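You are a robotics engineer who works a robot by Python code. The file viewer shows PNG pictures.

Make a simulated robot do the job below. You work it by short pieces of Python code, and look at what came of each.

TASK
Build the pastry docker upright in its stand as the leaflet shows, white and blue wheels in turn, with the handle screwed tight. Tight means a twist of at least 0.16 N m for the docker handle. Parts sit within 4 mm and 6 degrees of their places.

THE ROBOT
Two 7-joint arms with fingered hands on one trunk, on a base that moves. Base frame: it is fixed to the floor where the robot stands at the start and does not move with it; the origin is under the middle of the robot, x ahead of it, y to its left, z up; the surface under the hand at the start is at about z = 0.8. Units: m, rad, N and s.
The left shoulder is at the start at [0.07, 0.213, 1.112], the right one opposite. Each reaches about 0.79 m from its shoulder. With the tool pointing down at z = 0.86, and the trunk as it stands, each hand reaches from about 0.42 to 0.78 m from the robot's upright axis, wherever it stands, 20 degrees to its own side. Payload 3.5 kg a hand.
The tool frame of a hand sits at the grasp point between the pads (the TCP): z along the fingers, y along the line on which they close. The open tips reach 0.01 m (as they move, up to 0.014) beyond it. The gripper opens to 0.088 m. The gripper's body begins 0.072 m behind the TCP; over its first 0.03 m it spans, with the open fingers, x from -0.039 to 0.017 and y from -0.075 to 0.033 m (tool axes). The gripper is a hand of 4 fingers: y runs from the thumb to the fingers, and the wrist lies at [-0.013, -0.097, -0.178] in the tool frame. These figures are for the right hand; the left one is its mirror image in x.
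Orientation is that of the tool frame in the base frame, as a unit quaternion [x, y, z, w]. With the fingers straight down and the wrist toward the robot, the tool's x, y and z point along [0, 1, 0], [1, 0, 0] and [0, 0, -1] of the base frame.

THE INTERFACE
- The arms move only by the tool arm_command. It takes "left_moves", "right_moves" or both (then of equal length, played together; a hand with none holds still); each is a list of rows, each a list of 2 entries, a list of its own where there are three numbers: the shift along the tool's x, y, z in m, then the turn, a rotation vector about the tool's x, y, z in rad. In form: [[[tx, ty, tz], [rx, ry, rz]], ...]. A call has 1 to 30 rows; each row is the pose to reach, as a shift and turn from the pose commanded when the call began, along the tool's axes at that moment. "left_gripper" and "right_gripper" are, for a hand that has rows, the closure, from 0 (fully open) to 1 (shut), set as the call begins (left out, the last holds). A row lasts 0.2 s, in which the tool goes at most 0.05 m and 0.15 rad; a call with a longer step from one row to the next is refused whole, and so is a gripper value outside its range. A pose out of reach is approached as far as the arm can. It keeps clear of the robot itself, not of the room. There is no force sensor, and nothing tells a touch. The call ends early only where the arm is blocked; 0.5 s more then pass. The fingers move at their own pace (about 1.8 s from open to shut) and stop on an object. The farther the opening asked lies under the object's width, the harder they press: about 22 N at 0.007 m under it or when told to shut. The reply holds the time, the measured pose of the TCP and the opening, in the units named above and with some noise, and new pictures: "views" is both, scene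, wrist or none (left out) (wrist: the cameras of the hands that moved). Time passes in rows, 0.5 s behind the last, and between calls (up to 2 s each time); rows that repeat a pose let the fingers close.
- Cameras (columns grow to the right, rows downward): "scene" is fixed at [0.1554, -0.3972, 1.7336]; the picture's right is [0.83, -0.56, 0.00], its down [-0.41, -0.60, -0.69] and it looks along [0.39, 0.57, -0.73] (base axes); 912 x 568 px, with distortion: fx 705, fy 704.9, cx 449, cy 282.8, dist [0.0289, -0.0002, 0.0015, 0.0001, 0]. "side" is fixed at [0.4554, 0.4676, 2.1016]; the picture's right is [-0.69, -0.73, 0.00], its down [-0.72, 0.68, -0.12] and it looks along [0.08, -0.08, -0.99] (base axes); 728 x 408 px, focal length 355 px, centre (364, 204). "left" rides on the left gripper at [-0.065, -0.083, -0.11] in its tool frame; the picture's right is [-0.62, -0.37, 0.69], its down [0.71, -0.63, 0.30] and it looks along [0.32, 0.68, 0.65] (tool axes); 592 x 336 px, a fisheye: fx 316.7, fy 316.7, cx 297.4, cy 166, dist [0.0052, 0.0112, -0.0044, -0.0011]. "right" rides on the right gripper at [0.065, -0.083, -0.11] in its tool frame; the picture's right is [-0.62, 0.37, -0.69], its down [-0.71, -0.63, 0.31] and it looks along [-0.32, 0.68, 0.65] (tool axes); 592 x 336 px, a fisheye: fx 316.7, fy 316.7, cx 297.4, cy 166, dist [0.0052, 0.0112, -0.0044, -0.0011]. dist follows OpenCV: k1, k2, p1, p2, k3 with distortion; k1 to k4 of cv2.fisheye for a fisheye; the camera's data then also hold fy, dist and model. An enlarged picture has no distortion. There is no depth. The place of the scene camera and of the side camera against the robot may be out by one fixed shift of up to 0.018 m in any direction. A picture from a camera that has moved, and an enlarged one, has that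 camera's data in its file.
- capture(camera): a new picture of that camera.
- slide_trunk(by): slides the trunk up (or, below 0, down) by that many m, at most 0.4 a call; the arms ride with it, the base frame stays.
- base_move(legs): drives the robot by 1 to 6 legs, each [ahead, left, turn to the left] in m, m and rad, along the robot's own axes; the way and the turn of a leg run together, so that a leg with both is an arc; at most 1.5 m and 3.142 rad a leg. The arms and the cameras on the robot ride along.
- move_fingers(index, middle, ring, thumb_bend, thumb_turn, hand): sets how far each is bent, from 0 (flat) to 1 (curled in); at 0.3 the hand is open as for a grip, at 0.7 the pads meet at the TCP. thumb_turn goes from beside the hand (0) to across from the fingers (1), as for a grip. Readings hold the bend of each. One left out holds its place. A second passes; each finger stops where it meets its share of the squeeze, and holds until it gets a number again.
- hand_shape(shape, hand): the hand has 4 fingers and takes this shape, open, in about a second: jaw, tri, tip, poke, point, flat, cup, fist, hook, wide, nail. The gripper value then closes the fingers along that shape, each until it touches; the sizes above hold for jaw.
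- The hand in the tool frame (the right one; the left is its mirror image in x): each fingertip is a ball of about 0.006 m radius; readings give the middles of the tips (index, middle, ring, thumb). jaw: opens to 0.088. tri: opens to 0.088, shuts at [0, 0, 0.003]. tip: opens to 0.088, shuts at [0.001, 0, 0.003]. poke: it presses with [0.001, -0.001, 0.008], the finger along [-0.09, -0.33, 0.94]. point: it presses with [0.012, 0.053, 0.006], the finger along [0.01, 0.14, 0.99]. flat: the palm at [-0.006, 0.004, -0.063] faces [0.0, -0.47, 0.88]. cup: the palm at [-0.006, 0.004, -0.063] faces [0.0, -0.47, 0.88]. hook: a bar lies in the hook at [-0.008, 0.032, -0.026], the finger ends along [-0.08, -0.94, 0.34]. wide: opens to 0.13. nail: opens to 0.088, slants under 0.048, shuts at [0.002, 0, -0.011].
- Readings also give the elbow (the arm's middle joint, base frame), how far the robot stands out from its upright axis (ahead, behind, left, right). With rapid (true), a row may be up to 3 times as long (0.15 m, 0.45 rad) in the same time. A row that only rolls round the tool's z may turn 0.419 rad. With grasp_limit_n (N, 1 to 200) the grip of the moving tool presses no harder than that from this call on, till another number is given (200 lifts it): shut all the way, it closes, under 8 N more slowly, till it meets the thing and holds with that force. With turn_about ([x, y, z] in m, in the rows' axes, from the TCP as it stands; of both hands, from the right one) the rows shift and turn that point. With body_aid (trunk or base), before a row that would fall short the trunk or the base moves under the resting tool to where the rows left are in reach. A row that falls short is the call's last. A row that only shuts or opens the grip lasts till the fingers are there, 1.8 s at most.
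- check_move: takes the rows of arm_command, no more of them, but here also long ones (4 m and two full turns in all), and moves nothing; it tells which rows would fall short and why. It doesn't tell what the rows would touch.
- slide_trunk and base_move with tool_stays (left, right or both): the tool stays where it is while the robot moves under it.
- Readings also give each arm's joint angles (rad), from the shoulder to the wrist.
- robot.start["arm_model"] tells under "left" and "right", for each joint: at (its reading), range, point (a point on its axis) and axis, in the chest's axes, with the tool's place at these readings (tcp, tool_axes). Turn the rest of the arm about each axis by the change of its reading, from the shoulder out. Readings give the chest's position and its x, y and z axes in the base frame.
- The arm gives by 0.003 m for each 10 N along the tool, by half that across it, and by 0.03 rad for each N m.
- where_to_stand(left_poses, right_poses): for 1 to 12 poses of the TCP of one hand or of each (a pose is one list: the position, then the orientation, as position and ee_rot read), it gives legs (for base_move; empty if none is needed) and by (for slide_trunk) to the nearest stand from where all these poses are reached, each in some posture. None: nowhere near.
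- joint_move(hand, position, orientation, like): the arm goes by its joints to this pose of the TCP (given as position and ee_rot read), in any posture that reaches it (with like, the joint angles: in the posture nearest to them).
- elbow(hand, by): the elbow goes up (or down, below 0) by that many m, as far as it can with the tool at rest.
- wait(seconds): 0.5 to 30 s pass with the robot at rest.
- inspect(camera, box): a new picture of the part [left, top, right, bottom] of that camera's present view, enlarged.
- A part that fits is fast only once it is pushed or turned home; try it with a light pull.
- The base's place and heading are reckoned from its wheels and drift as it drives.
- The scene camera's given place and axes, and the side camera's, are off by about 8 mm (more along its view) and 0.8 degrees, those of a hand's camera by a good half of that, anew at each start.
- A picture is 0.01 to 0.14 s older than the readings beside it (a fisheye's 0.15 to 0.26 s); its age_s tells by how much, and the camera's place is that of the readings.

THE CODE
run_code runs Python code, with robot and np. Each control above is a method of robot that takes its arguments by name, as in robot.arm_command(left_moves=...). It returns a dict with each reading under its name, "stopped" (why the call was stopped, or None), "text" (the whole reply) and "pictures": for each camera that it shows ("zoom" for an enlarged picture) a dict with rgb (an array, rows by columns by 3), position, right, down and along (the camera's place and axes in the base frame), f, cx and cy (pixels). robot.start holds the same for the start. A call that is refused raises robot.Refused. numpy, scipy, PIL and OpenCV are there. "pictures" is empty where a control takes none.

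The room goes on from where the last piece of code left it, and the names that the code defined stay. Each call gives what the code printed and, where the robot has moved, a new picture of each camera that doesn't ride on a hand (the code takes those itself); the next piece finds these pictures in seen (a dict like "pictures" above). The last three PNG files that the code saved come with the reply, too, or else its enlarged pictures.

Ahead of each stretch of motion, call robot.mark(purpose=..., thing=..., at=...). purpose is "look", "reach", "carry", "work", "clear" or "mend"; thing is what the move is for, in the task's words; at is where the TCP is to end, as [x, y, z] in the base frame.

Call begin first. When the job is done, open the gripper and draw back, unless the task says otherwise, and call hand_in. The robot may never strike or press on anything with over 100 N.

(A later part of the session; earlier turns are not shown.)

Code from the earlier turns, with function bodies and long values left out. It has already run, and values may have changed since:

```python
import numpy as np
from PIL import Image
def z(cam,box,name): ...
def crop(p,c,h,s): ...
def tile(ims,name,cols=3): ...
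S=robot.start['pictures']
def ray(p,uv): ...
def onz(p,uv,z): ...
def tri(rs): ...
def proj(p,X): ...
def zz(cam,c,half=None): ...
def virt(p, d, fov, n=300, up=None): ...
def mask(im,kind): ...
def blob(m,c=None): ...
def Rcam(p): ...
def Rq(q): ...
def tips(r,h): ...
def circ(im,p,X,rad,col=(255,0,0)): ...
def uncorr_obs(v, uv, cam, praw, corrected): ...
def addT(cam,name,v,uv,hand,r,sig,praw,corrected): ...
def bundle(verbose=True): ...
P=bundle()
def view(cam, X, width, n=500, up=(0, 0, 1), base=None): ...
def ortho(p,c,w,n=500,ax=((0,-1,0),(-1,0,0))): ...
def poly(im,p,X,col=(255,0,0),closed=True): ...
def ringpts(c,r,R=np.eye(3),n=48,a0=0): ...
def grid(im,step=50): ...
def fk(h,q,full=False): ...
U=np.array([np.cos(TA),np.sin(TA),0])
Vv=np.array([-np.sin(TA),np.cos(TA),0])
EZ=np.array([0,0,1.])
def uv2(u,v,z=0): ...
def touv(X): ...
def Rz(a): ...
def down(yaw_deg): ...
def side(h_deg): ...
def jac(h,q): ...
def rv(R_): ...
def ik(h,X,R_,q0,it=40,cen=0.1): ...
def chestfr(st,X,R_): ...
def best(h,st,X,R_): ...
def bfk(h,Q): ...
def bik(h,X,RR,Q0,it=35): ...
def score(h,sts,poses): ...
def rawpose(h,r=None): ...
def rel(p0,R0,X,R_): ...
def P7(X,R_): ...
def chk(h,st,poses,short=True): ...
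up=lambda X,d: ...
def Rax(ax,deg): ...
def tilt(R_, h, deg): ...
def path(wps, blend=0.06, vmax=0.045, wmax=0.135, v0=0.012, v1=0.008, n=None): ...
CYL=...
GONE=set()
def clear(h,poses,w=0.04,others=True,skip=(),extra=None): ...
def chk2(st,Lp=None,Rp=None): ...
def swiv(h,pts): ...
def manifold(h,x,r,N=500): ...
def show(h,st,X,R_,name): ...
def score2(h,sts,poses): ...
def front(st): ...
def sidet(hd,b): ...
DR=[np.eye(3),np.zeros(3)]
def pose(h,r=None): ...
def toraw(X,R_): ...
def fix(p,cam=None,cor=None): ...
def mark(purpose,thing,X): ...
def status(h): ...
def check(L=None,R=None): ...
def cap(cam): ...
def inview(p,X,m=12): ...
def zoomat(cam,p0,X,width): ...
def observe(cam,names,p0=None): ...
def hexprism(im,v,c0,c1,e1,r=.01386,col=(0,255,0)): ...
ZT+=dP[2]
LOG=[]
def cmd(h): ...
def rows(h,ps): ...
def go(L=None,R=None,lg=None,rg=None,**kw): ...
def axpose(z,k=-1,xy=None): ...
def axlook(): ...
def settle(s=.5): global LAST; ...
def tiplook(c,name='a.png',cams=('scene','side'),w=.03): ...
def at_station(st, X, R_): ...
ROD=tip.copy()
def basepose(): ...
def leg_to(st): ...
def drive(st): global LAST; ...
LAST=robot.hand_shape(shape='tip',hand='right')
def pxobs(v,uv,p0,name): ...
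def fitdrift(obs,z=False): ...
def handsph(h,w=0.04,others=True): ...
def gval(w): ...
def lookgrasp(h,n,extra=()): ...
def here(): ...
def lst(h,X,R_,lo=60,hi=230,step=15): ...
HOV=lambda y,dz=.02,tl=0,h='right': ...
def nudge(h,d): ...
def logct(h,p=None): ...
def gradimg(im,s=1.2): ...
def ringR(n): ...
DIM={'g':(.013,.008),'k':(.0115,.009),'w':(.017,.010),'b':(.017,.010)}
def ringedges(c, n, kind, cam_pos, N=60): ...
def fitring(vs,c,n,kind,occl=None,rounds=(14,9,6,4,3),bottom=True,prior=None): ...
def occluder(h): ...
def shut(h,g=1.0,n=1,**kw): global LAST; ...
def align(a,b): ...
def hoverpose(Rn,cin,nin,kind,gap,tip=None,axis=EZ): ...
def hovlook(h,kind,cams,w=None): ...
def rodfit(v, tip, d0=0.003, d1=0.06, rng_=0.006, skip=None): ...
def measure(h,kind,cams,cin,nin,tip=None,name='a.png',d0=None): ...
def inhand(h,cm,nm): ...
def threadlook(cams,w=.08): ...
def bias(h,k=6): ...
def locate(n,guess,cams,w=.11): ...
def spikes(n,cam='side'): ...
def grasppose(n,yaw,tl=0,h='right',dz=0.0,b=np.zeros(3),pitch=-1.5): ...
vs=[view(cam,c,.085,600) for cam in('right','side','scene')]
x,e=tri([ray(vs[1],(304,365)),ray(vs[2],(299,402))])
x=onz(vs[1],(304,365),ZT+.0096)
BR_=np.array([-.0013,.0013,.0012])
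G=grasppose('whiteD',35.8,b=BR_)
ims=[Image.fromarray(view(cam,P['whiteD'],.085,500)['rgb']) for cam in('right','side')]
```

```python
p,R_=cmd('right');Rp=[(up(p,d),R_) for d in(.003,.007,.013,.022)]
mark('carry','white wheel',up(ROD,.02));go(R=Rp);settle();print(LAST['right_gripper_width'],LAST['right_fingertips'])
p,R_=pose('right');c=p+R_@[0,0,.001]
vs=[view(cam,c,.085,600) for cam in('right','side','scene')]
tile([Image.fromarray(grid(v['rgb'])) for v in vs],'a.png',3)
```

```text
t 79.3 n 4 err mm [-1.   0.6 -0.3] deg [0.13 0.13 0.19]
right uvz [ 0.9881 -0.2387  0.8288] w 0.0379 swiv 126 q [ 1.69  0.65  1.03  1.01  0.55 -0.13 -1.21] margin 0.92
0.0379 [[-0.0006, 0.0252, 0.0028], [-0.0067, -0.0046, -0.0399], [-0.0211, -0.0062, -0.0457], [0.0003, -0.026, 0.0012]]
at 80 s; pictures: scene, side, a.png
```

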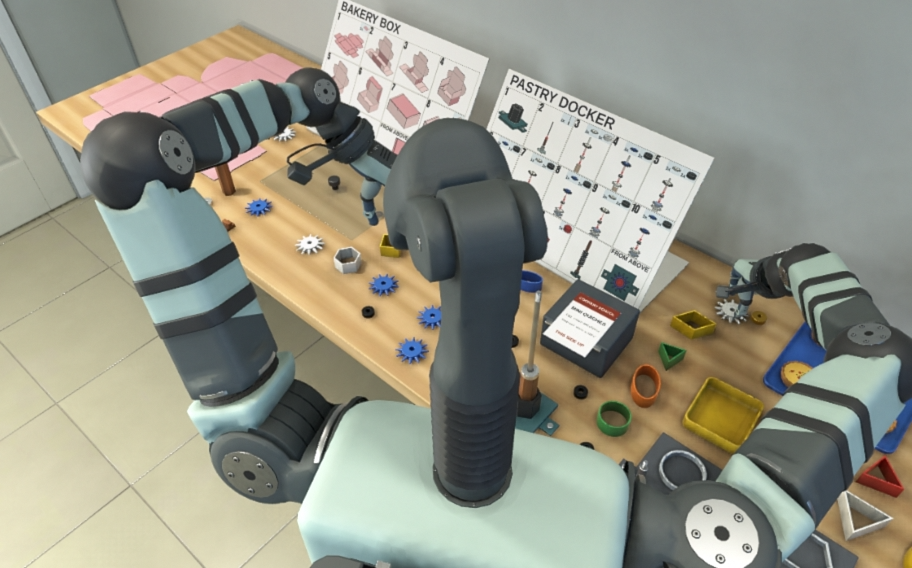

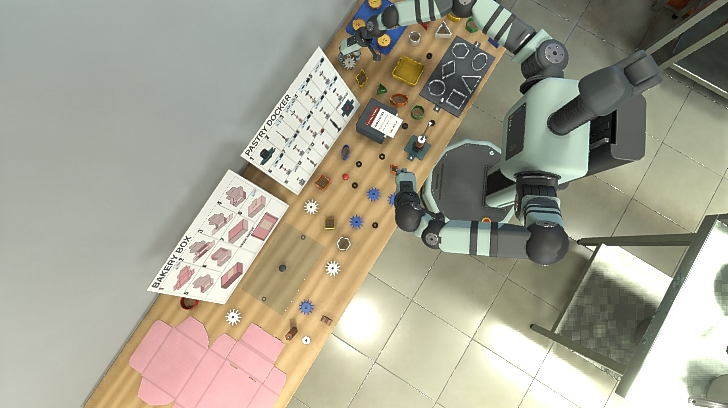

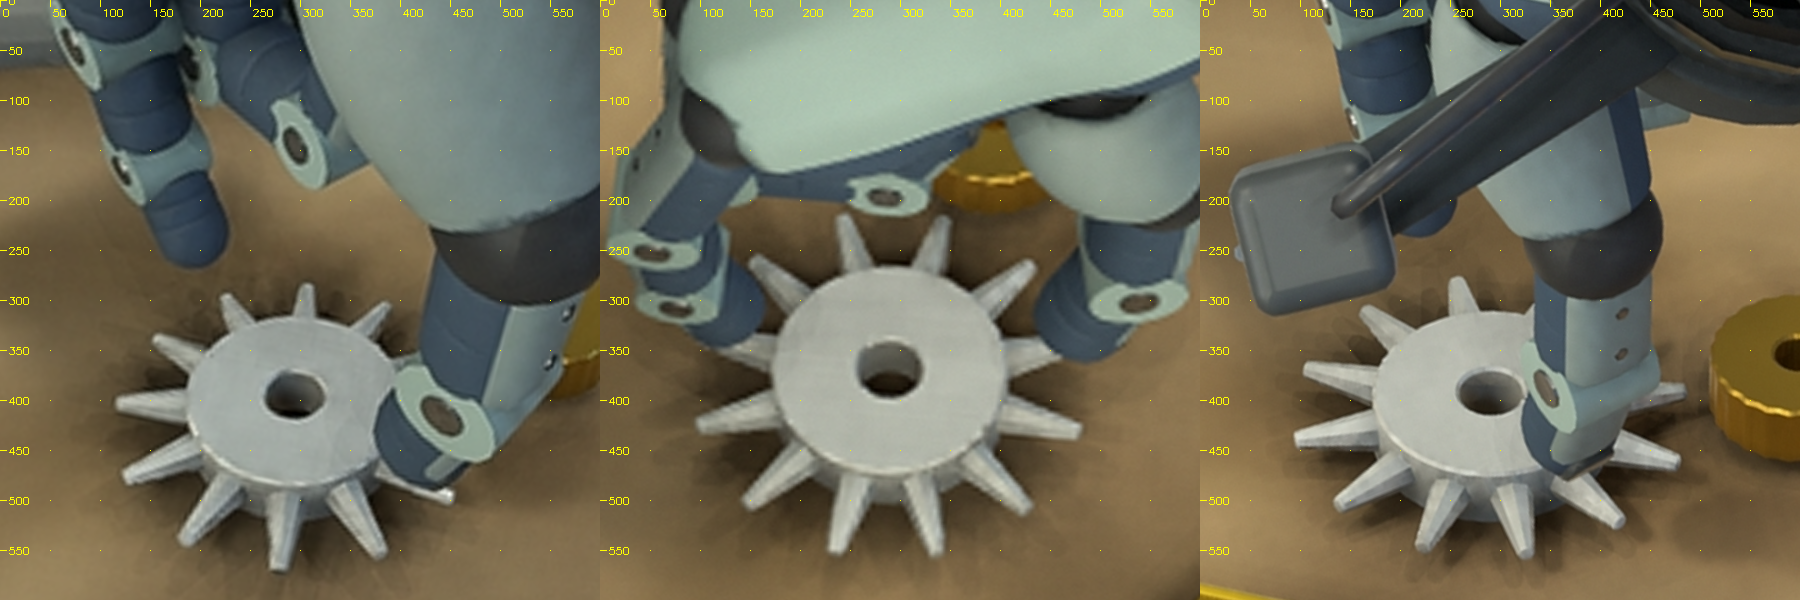

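```python
x=onz(vs[1],(290,369),ZT+.0096);P['whiteD']=np.r_[x[:2],ZT+.005];an=[]
for uv in[(97,425),(145,508),(236,552),(338,555),(431,512),(481,431)]:
    d=touv(onz(vs[1],uv,ZT+.0052)-P['whiteD']);an.append(np.degrees(np.arctan2(d[1],d[0]))%30)
print(touv(x),np.round(an,1))
G=grasppose('whiteD',np.mean(an)+15,b=BR_)
mark('mend','white wheel',G[0])
shut('right',gval(.032))
go(R=[(up(G[0],d),G[1]) for d in(.014,.008,.003,-.001,-.0045,-.0045)]);print(LAST['right_fingertips'],pose('right')[0][2]-ZT)
tile([Image.fromarray(view(cam,P['whiteD'],.085,500)['rgb']) for cam in('right','side','scene')],'a.png',3)
```

```text
[ 0.9886 -0.2374  0.8089] [21.  21.6 21.6 21.1 21.2 21.5]
t 80.5 w 0.0322 [[0.0004, 0.021, 0.0025], [-0.0002, -0.0221, 0.0018]] None z 0.0298
t 81.9 n 6 err mm [-2.4  2.7  8.3] deg [ 0.41 -0.1   0.  ]
right uvz [ 0.9878 -0.2358  0.8094] w 0.0339 swiv 128 q [ 1.63  0.62  1.02  0.95  0.49 -0.14 -1.22] margin 0.92
[[-0.0004, 0.0216, 0.0029], [-0.007, -0.0036, -0.0398], [-0.021, -0.0061, -0.0464], [0.0, -0.0238, 0.0027]] 0.010052009879418788
at 82 s; pictures: scene, side, a.png
```

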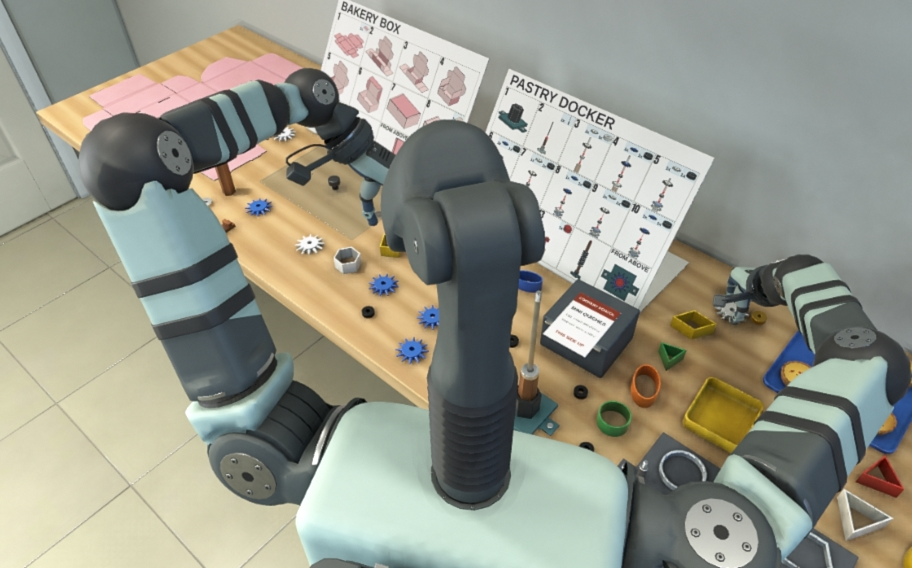

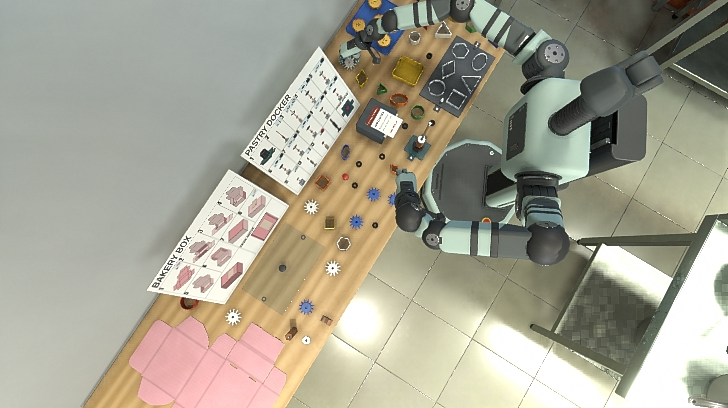

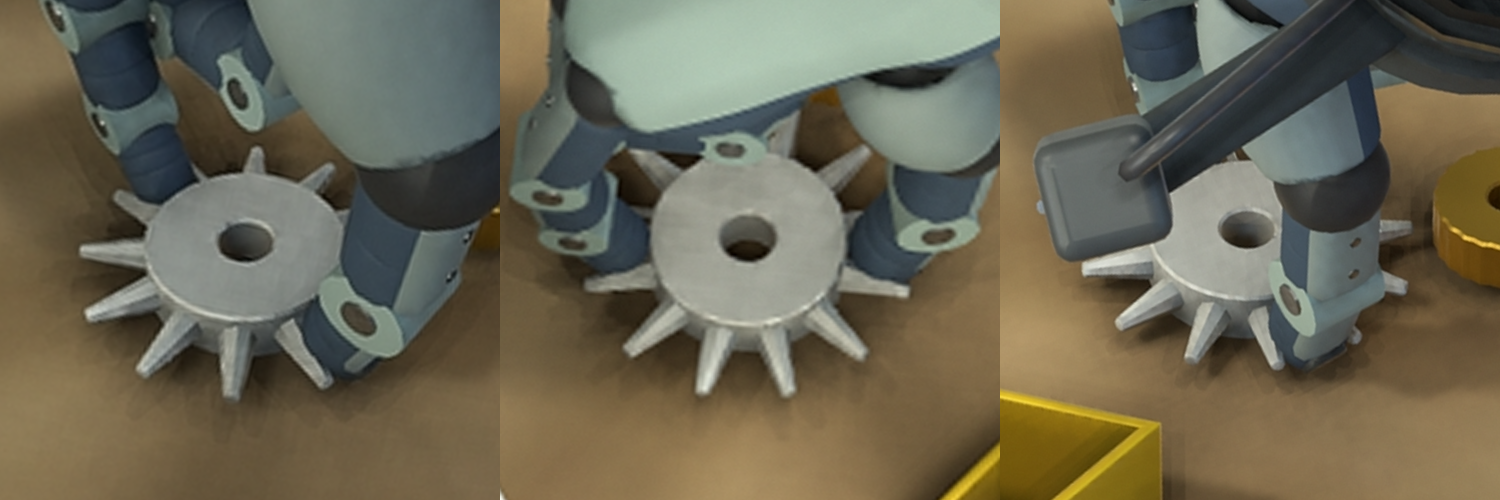

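```python
p,R_=pose('right');T=(DR[0]@tips(LAST,'right')[[0,3]].T).T+DR[1]
ims=[]
for X in T:
    for cam in('right','side','scene'): ims.append(Image.fromarray(grid(view(cam,X,.03,500)['rgb'])))
tile(ims,'a.png',3)
```

```text
at 82 s; pictures: a.png
```

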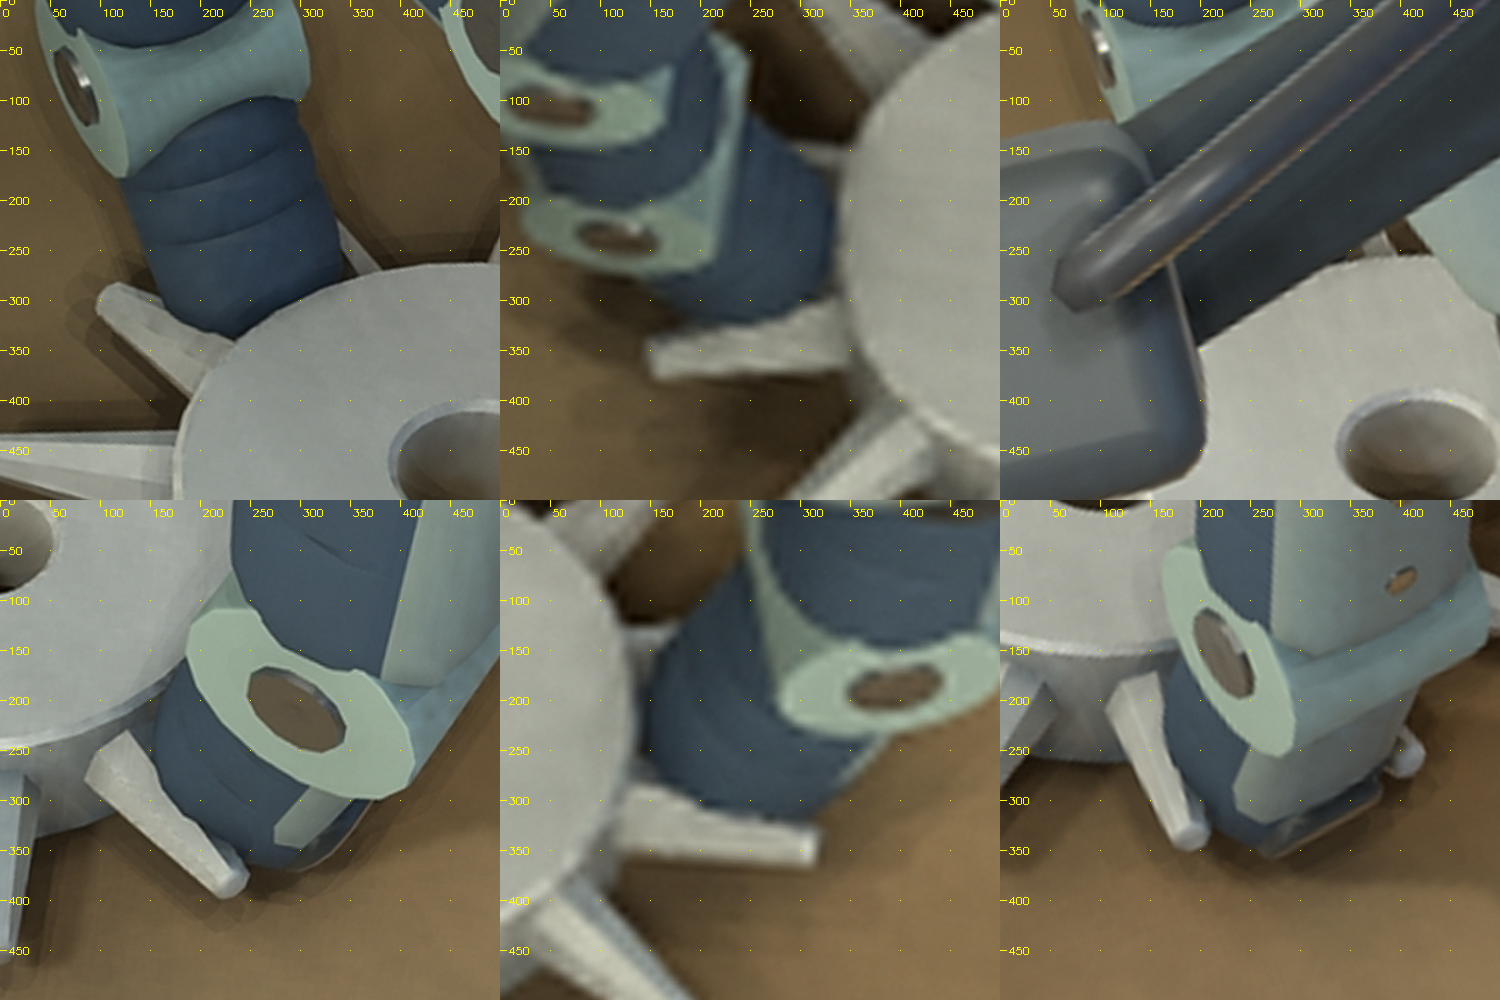

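```python
p,R_=cmd('right');Rp=[(up(p,d),R_) for d in(.005,.009,.013,.019,.028)]
mark('carry','white wheel',up(ROD,.02));go(R=Rp);settle();print(LAST['right_gripper_width'],LAST['right_fingertips'])
p,R_=pose('right');c=p+R_@[0,0,.001]
vs=[view(cam,c,.085,600) for cam in('right','side','scene')]
tile([Image.fromarray(grid(v['rgb'])) for v in vs],'a.png',3)
```

```text
t 83.4 n 5 err mm [-2.6  0.2  0.8] deg [0.01 0.16 0.11]
right uvz [ 0.987  -0.2382  0.8299] w 0.0271 swiv 127 q [ 1.7   0.64  1.01  1.    0.54 -0.14 -1.2 ] margin 0.93
0.0265 [[0.0004, 0.0197, 0.0034], [-0.0066, -0.0024, -0.0409], [-0.0215, -0.0049, -0.0471], [-0.0002, -0.0224, 0.0024]]
at 84 s; pictures: scene, side, a.png
```

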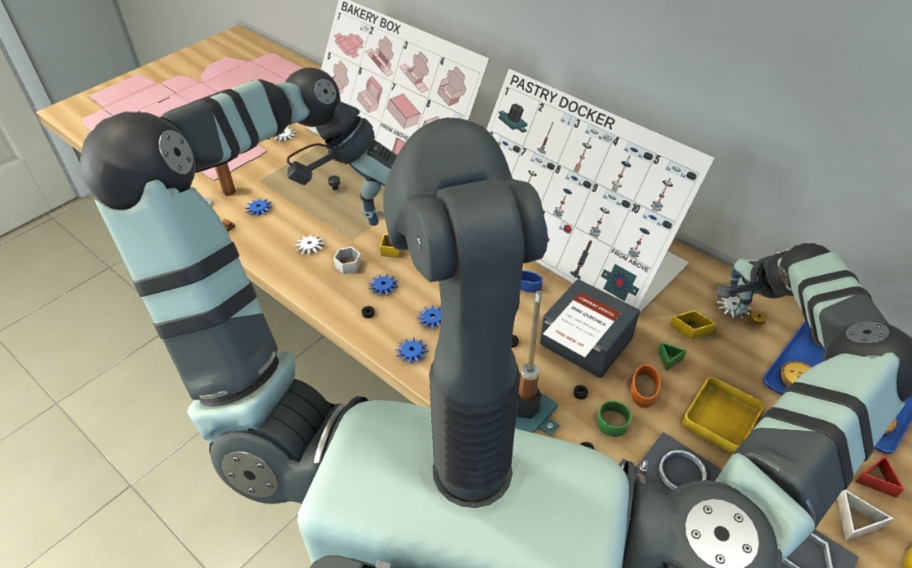

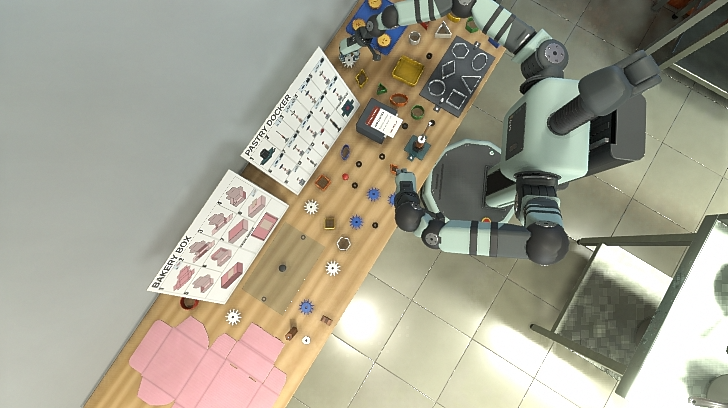

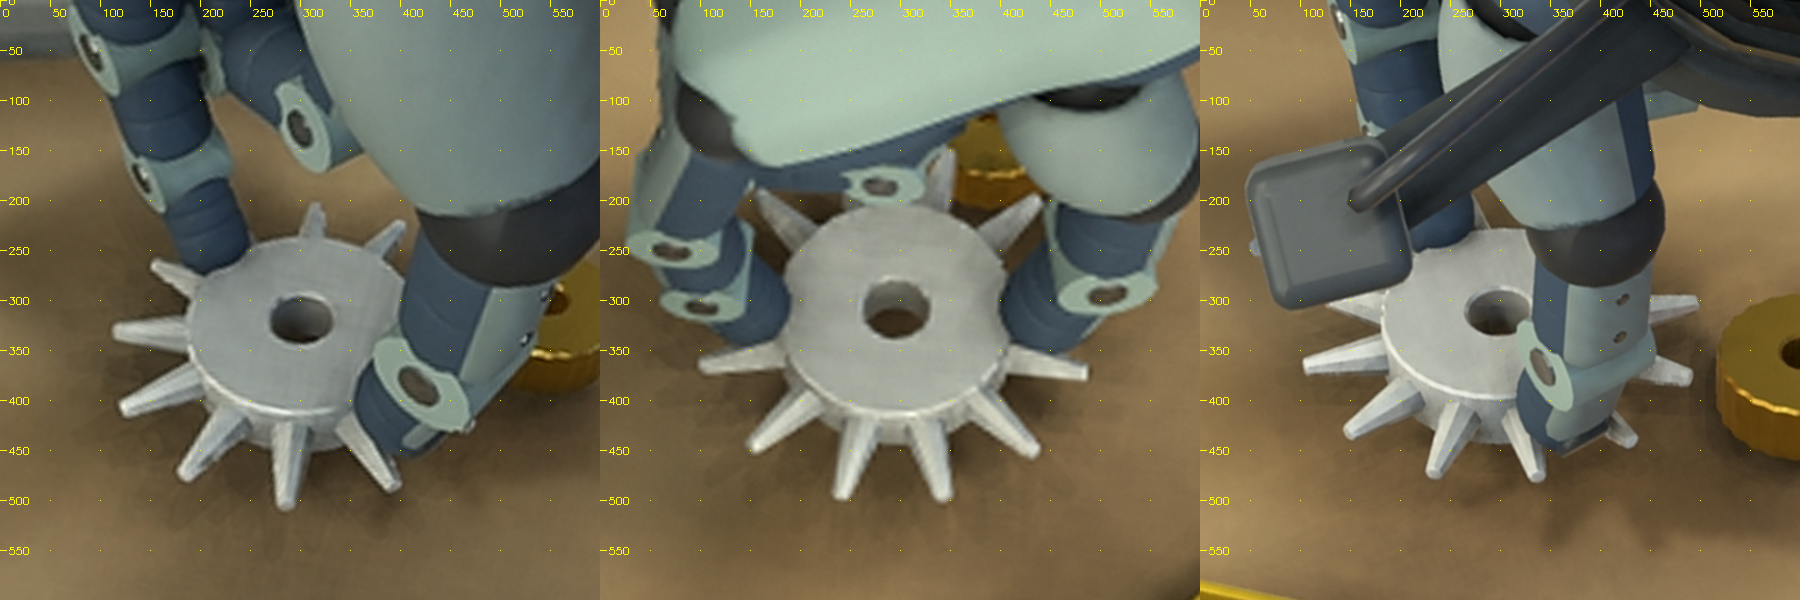

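```python
cc2,e=tri([ray(vs[1],(297,308)),ray(vs[2],(298,313))]);print(R_.T@(cc2-p),cc2[2]-ZT,e)
def creep(h,X,s=1.0):
    uvc=proj(fix(cap(h)),X)[0];z1=zz(h,uvc,90);settle(s);z2=zz(h,uvc,90)
    print(LAST[h+'_gripper_width'],[LAST[h+'_fingertips'][i] for i in(0,3)])
    d=np.clip(np.abs(z1['rgb'].astype(int)-z2['rgb'])*4,0,255).astype(np.uint8)
    tile([Image.fromarray(z2['rgb']),Image.fromarray(d)],'a.png',2)
creep('right',cc2,1.5)
```

```text
[-0.0001  0.0003  0.0038] 0.02662135420900369 [np.float64(0.00013637117432727035), np.float64(0.00013637117432703546)]
0.0265 [[0.0004, 0.0197, 0.0034], [-0.0002, -0.0224, 0.0024]]
at 85 s; pictures: scene, side, a.png
```

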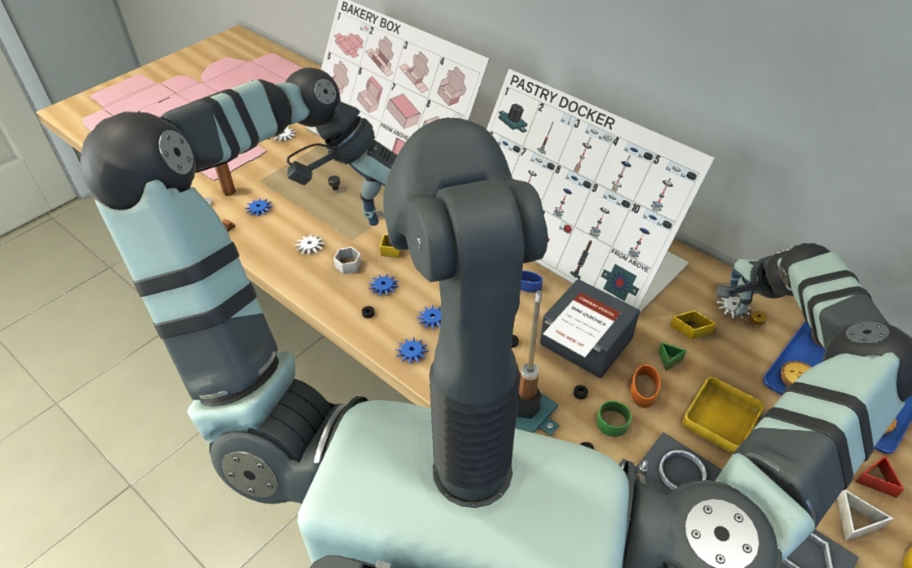

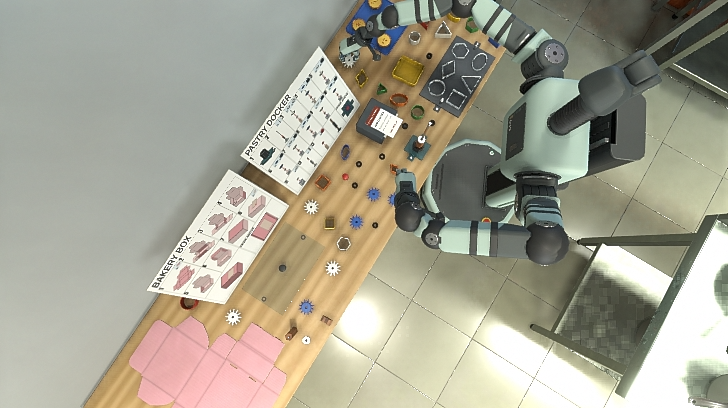

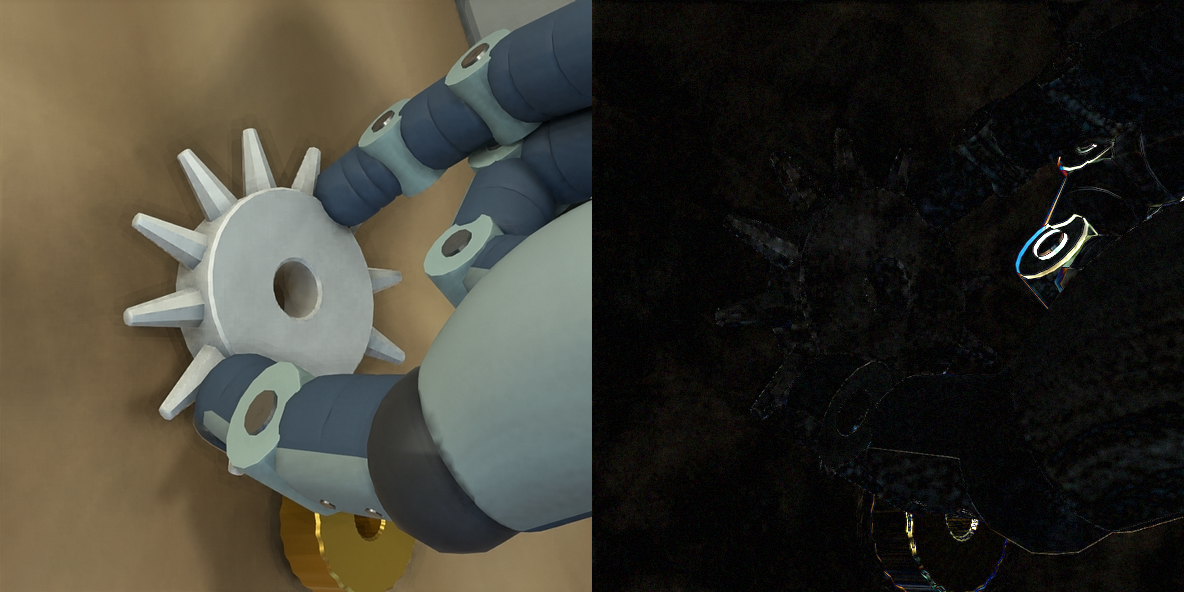

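```python
DIM['w']=DIM['b']=(.017,.0097)
p,R_=pose('right');vs=[view(cam,cc2,.07,600) for cam in('right','side','scene')]
cc3,nn3,ims,q=fitring(vs[1:],cc2,EZ,'w',occluder('right'),rounds=(10,6,4,3),bottom=False);print((R_.T@(cc3-p)*1e3).round(1),np.degrees(R_.T@nn3)[:2].round(1),q)
cin=R_.T@(cc3-p);nin=R_.T@nn3
assert np.degrees(np.arccos(-nin[2]))<8
GONE.add('whiteD')
H=hoverpose(down(70),cin,nin,'w',.007);H=(H[0]-np.array([-.002,.0007,-.001]),H[1])
c=cmd('right')
Rp=path([c,(up(c[0],.09),c[1],.06),(uv2(.78,-.23,1.07),down(48),.12),(H[0]+uv2(.02,-.02,.03),H[1],.03),H],v0=.012,v1=.005,vmax=.036)
ex=np.array([[*(cin+[.018*np.cos(a),.018*np.sin(a),.005]),.011] for a in np.arange(0,6.28,.785)])
print(len(Rp),clear('right',Rp,.03,'tip',extra=ex))
mark('carry','white wheel',H[0]);go(R=Rp);settle()
cm,nm=measure('right','w',('right','left'),cin,nin)
```

```text
[-0.3  0.6  4.3] [3.9 2. ] 0.8876105931140925
19 [(8.4, 'rod', 18, 35), (20.9, 'brass', 0, 38), (24.3, 'diamond', 0, 41), (26.8, 'table', 0, 40)]
t 89.9 n 19 err mm [-2.2  1.1 -0.9] deg [-0.02 -0.06 -0.03]
right uvz [ 0.5884 -0.0886  1.0928] w 0.0298 swiv 120 q [ 2.39  0.58  1.5   2.15  0.99 -0.26 -0.49] margin 0.36
right rod off 0.2 slope 0.005 sc 16 ring-rod lateral 0.9 tilt [5.8 1.2] q 0.82
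left rod off 0.2 slope 0.000 sc 25 ring-rod lateral 2.5 tilt [  6.  -22.4] q 1.21
offset uv mm [-1.7 -2.1] gap [7.6 1.8] by arm [0.  0.4 7.1]
at 90 s; pictures: scene, side, a.png
```

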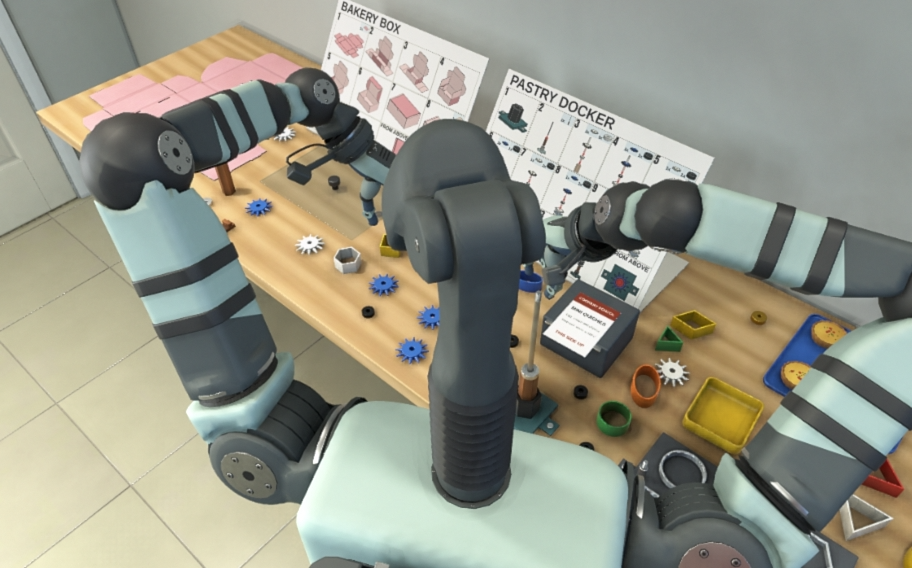

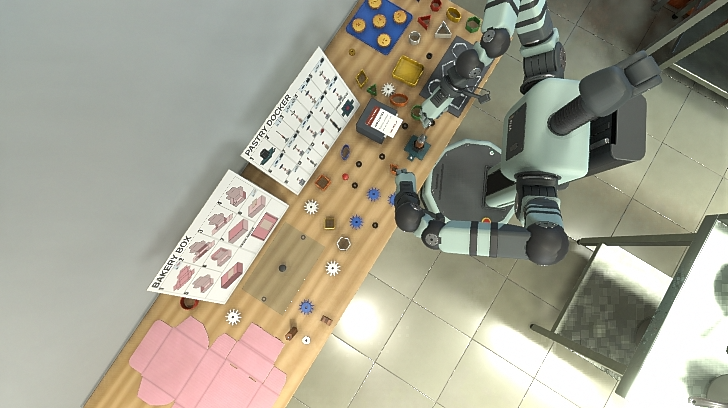

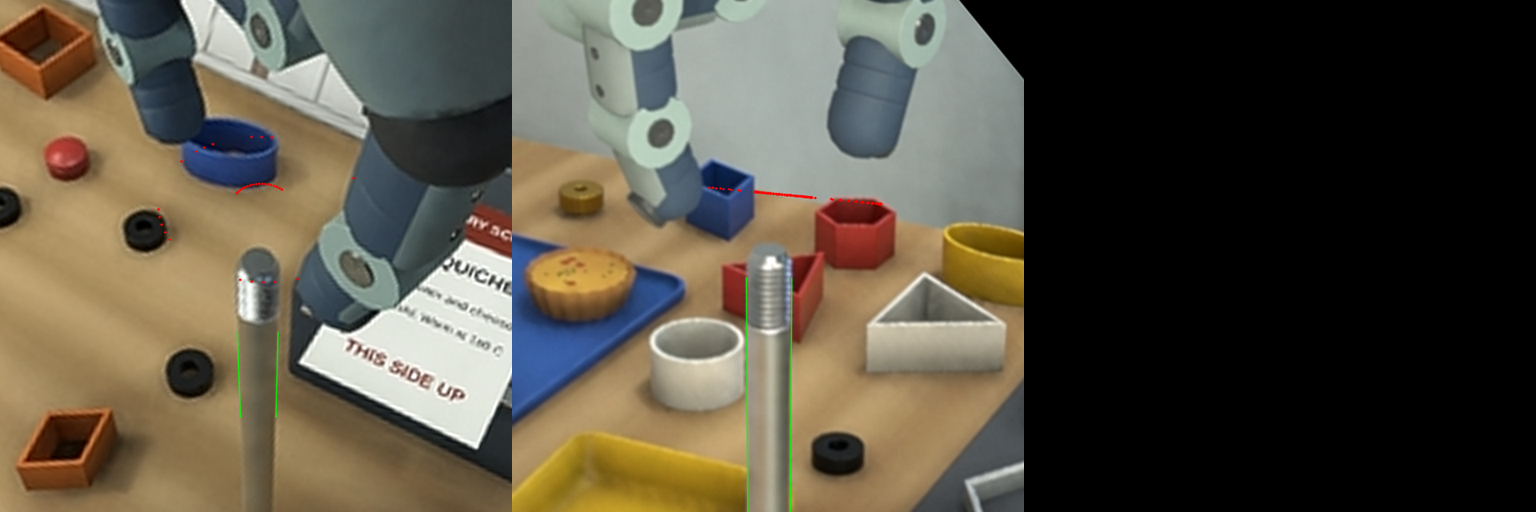

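```python
import os;print(len(os.listdir('.')),sorted(os.listdir('.'))[:12])
c=uv2(.83,-.22,ZT+.025)
old={k:fix(S[k],k) for k in('scene','side')}
ims=[]
for cam in('scene','side'):
    ims.append(Image.fromarray(grid(ortho(old[cam],c,.24,600,(-Vv,-U)))))
NV={}
for cam in('scene','side'):
    NV[cam]=view(cam,c,.34,1000);ims.append(Image.fromarray(grid(ortho(NV[cam],c,.24,600,(-Vv,-U)))))
tile(ims,'a.png',2)
```

```text
10 ['.link', '.mark', '.new', '.shown', 'a.png', 'b.png', 'c.png', 'now.json', 'pics', 'printed.txt']
at 90 s; pictures: a.png
```

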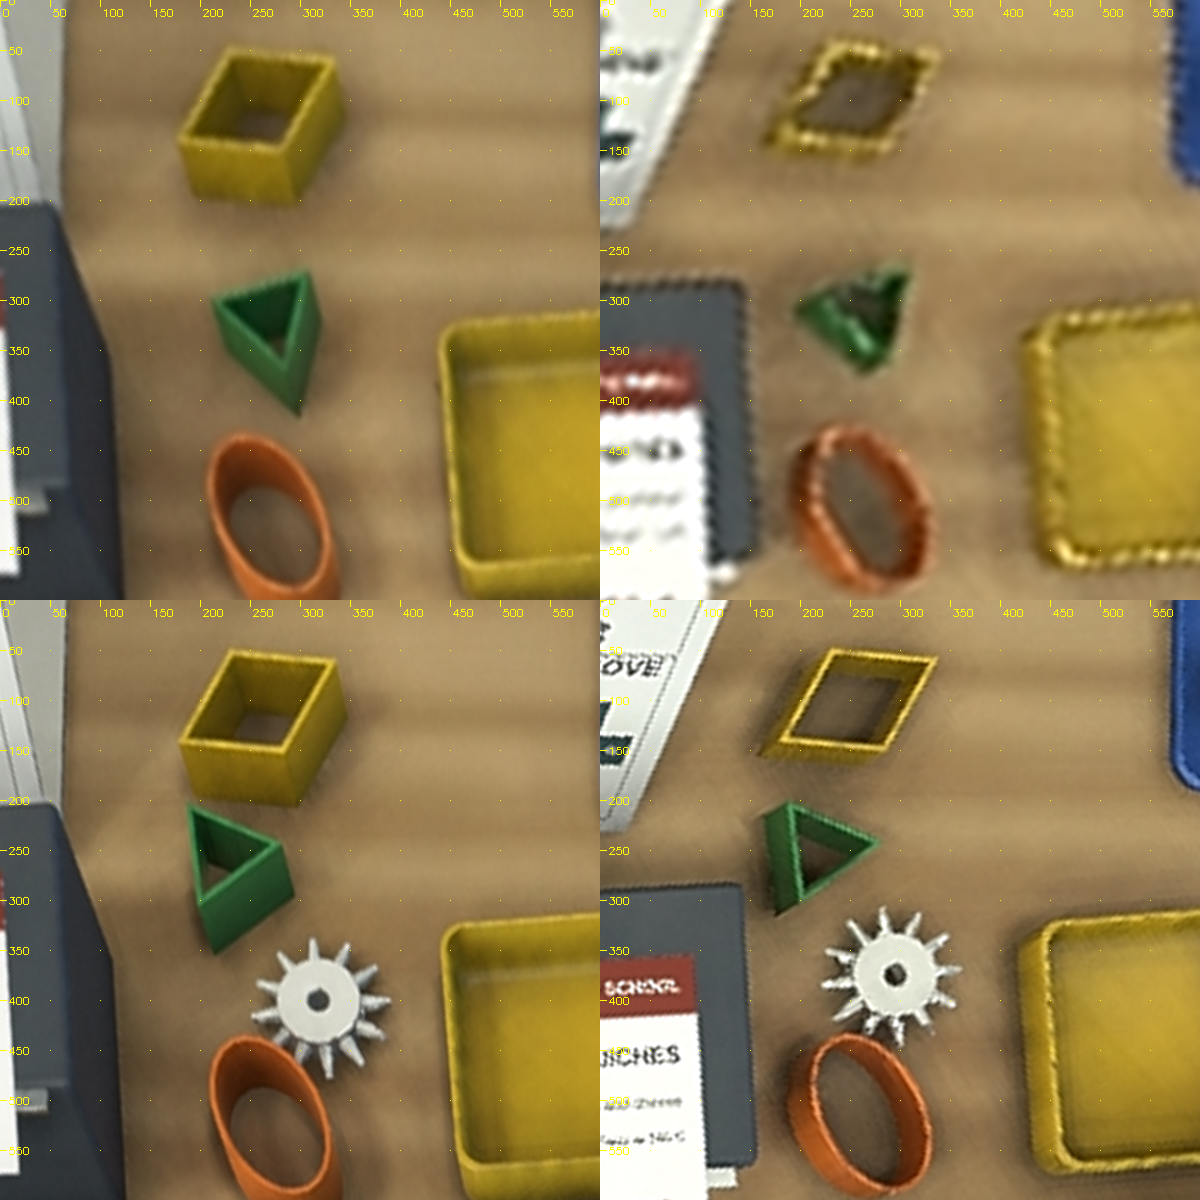

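```python
g=uv2(.797,-.224,ZT+.005)
vs=[view(cam,g,.09,500) for cam in('scene','side')]
ct=uv2(.85,-.189,ZT+.025)
vt=[view(cam,ct,.07,500) for cam in('scene','side')]
ims=[Image.fromarray(grid(v['rgb'])) for v in vs+vt]
print(sorted(os.listdir('pics'))[:16])
tile(ims,'a.png',2)
```

```text
['000_left.json', '000_left.png', '000_right.json', '000_right.png', '000_scene.json', '000_scene.png', '000_side.json', '000_side.png', '001_scene.json', '001_scene.png', '001_side.json', '001_side.png', '002_zoom.json', '002_zoom.png', '003_zoom.json', '003_zoom.png']
at 90 s; pictures: a.png
```

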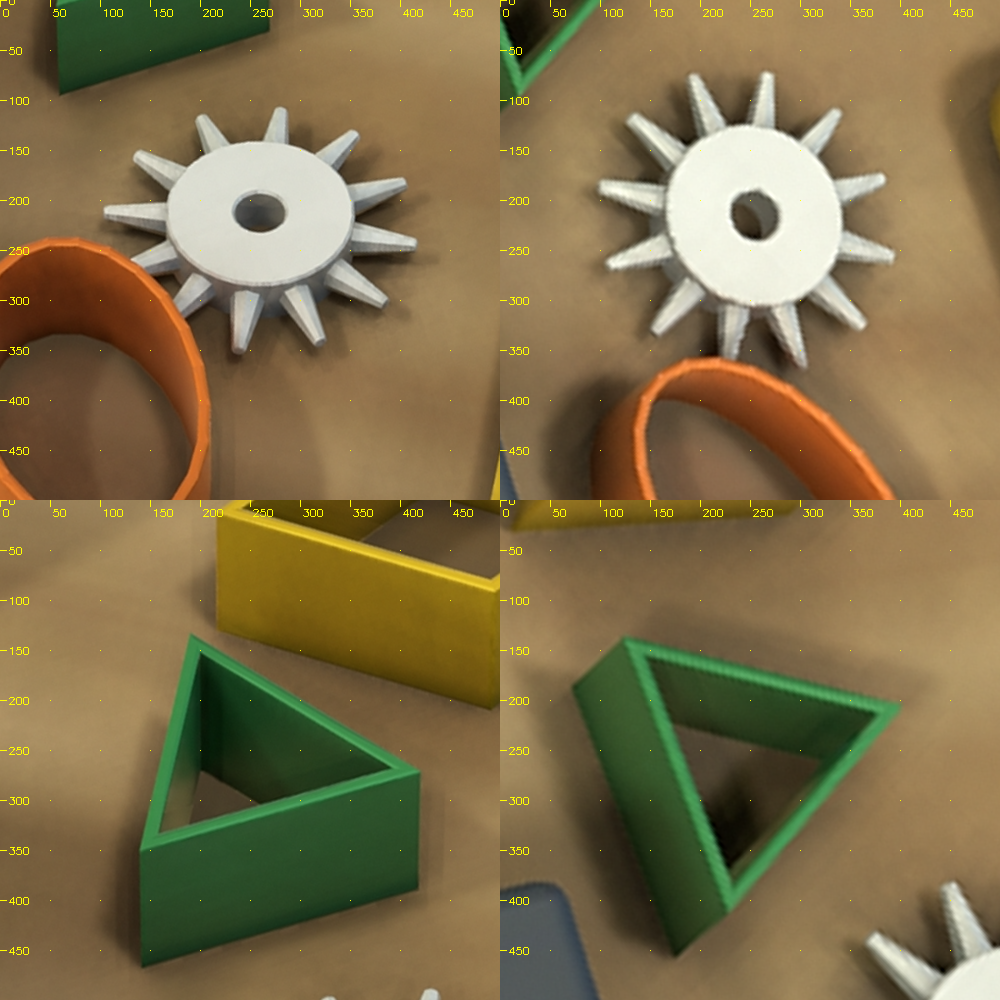

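```python
x,e=tri([ray(vs[0],(260,211)),ray(vs[1],(255,215))]);print(touv(x),x[2]-ZT,e)
P['whiteD']=np.r_[onz(vs[1],(255,215),ZT+.0097)[:2],ZT+.005];GONE.discard('whiteD');an=[]
for uv in[(267,73),(336,110),(385,179),(393,257),(364,327),(303,365),(153,333),(107,265),(100,187),(130,116),(193,75)]:
    d=touv(onz(vs[1],uv,ZT+.0052)-P['whiteD']);an.append(np.degrees(np.arctan2(d[1],d[0])))
sa=np.degrees(np.angle(np.exp(12j*np.radians(an)).sum())/12)%30;print(sa)
TRI=np.array([tri([ray(vt[0],a),ray(vt[1],b)])[0] for a,b in[((191,134),(124,137)),((419,272),(402,205)),((141,349),(229,412))]]);print(np.array([touv(t) for t in TRI]))
TRI0=np.array([c_ for c_ in[uv2(.83-(y-299.5)*.0004,-.22-(x_-299.5)*.0004,ZT+.025) for x_,y in[(213,298),(308,272),(283,366)]]])
CYL['gtri']=(*touv(TRI.mean(0))[:2],.023,.025)
del CYL['orange']
for i,(a,b) in enumerate([(.762,-.200),(.746,-.2075),(.730,-.215)]): CYL['or%d'%i]=(a,b,.0165 if i!=1 else .021,.025)
for y in(sa+45,sa+75,sa+105): print(y,clear('right',[grasppose('whiteD',y,pitch=-.5)],.046,'tip',skip=('table','whiteD')))
```

```text
[ 0.8021 -0.2246  0.8094] 0.010030731067249832 [np.float64(3.2955295111281866e-05), np.float64(3.295529511122675e-05)]
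7.032405326864673
[[ 0.8689 -0.1749  0.8244]
 [ 0.8526 -0.213   0.8244]
 [ 0.8276 -0.1798  0.8247]]
52.03240532686468 [(1.2, 'gtri', 0, 3), (16.3, 'tray', 0, 14), (24.8, 'or1', 0, 14), (27.7, 'or0', 0, 14)]
82.03240532686468 [(9.9, 'tray', 0, 14), (15.4, 'gtri', 0, 3), (15.7, 'or0', 0, 5), (28.0, 'or1', 0, 5)]
112.03240532686468 [(0.8, 'or0', 0, 4), (11.5, 'tray', 0, 14), (12.1, 'gtri', 0, 31), (13.2, 'or1', 0, 5)]
at 90 s; pictures: none, as the robot has not moved
```

```python
BR_=np.array([-.0017,.0013,.0003])
G=grasppose('whiteD',sa+75,b=BR_,pitch=-.5);c=cmd('right')
Rp=path([c,(c[0]+uv2(.03,-.03,.012),c[1],.02),(up(G[0],.12),G[1],.07),G],v0=.015,v1=.003)
print(len(Rp),clear('right',Rp,.046,'tip',skip=('table','whiteD')))
mark('mend','white wheel',G[0]);go(R=Rp,rg=gval(.046));settle()
lookgrasp('right','whiteD',('side','scene'))
```

```text
14 [(8.3, 'tray', 13, 14), (14.3, 'gtri', 12, 3), (16.7, 'or0', 13, 5), (27.8, 'rod', 0, 0)]
t 93.7 n 14 err mm [-1.3  0.9  1.9] deg [ 0.1  -0.37 -0.02]
right uvz [ 0.8024 -0.2252  0.8084] w 0.0453 swiv 116 q [ 1.75  0.96  1.04  1.68  0.53 -0.22 -1.76] margin 0.84
tips [[-0.0002, 0.0298, 0.0027], [-0.0071, -0.0031, -0.0391], [-0.0212, -0.0055, -0.0465], [-0.0002, -0.0305, 0.0026]] height mm [6.5 6.1] part in tool mm [0.6 0.6 4. ]
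at 94 s; pictures: scene, side, a.png
```

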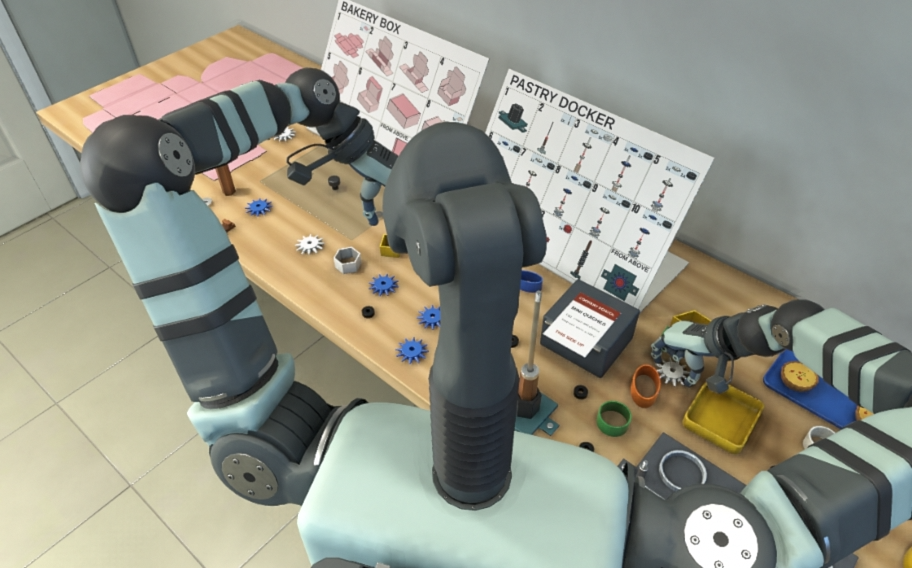

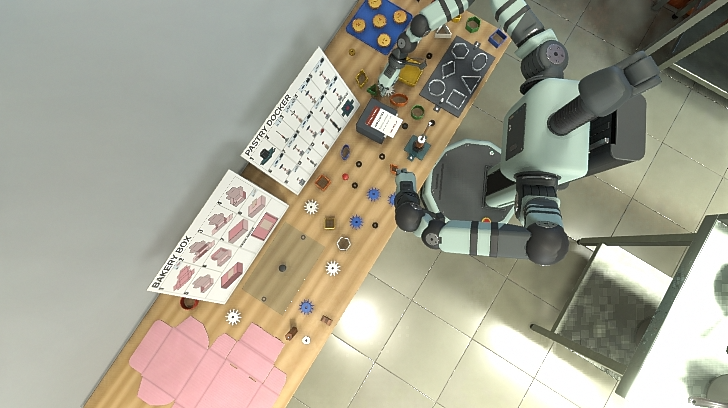

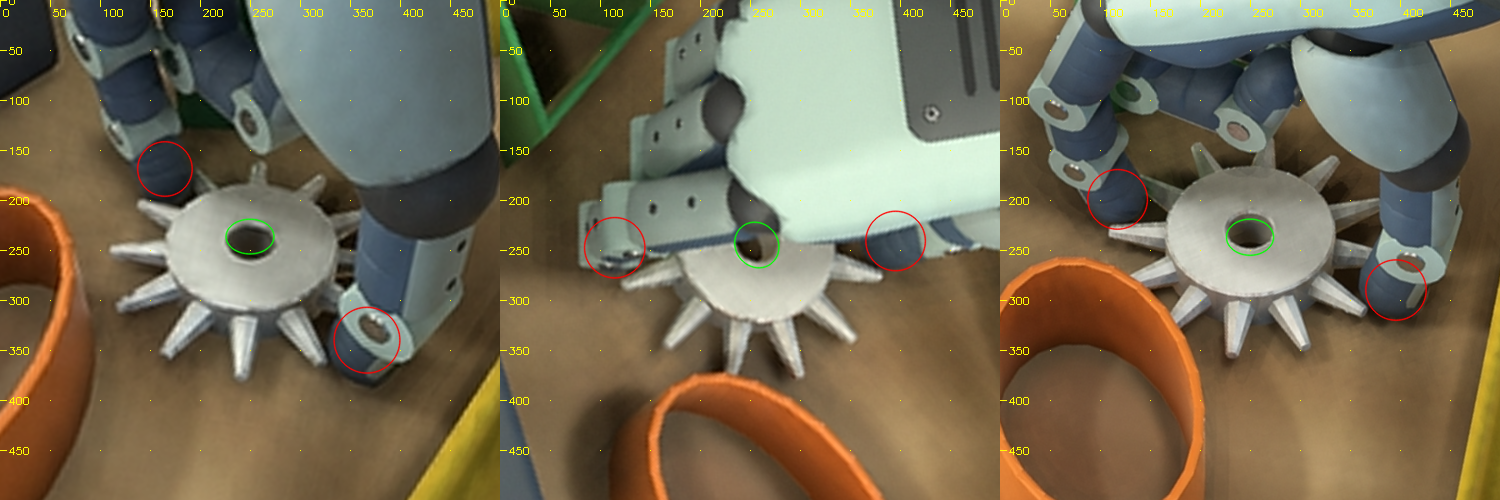

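```python
shut('right',gval(.027),4)
ims=[Image.fromarray(grid(view('scene',P['whiteD'],.075,600)['rgb']))]
settle(.8);print(LAST['right_gripper_width'],LAST['right_fingertips'],pose('right')[0][2]-ZT)
tile(ims+[Image.fromarray(grid(view(cam,P['whiteD'],.075,600)['rgb'])) for cam in('scene','right')],'a.png',3)
```

```text
t 95.4 w 0.035 [[-0.0003, 0.0238, 0.0039], [-0.0005, -0.0278, 0.0035]] None z 0.0095
0.034 [[0.0, 0.0201, 0.0031], [-0.007, -0.0035, -0.041], [-0.0216, -0.0054, -0.0464], [0.0001, -0.0245, 0.0031]] 0.009252009879418766
at 96 s; pictures: scene, side, a.png
```

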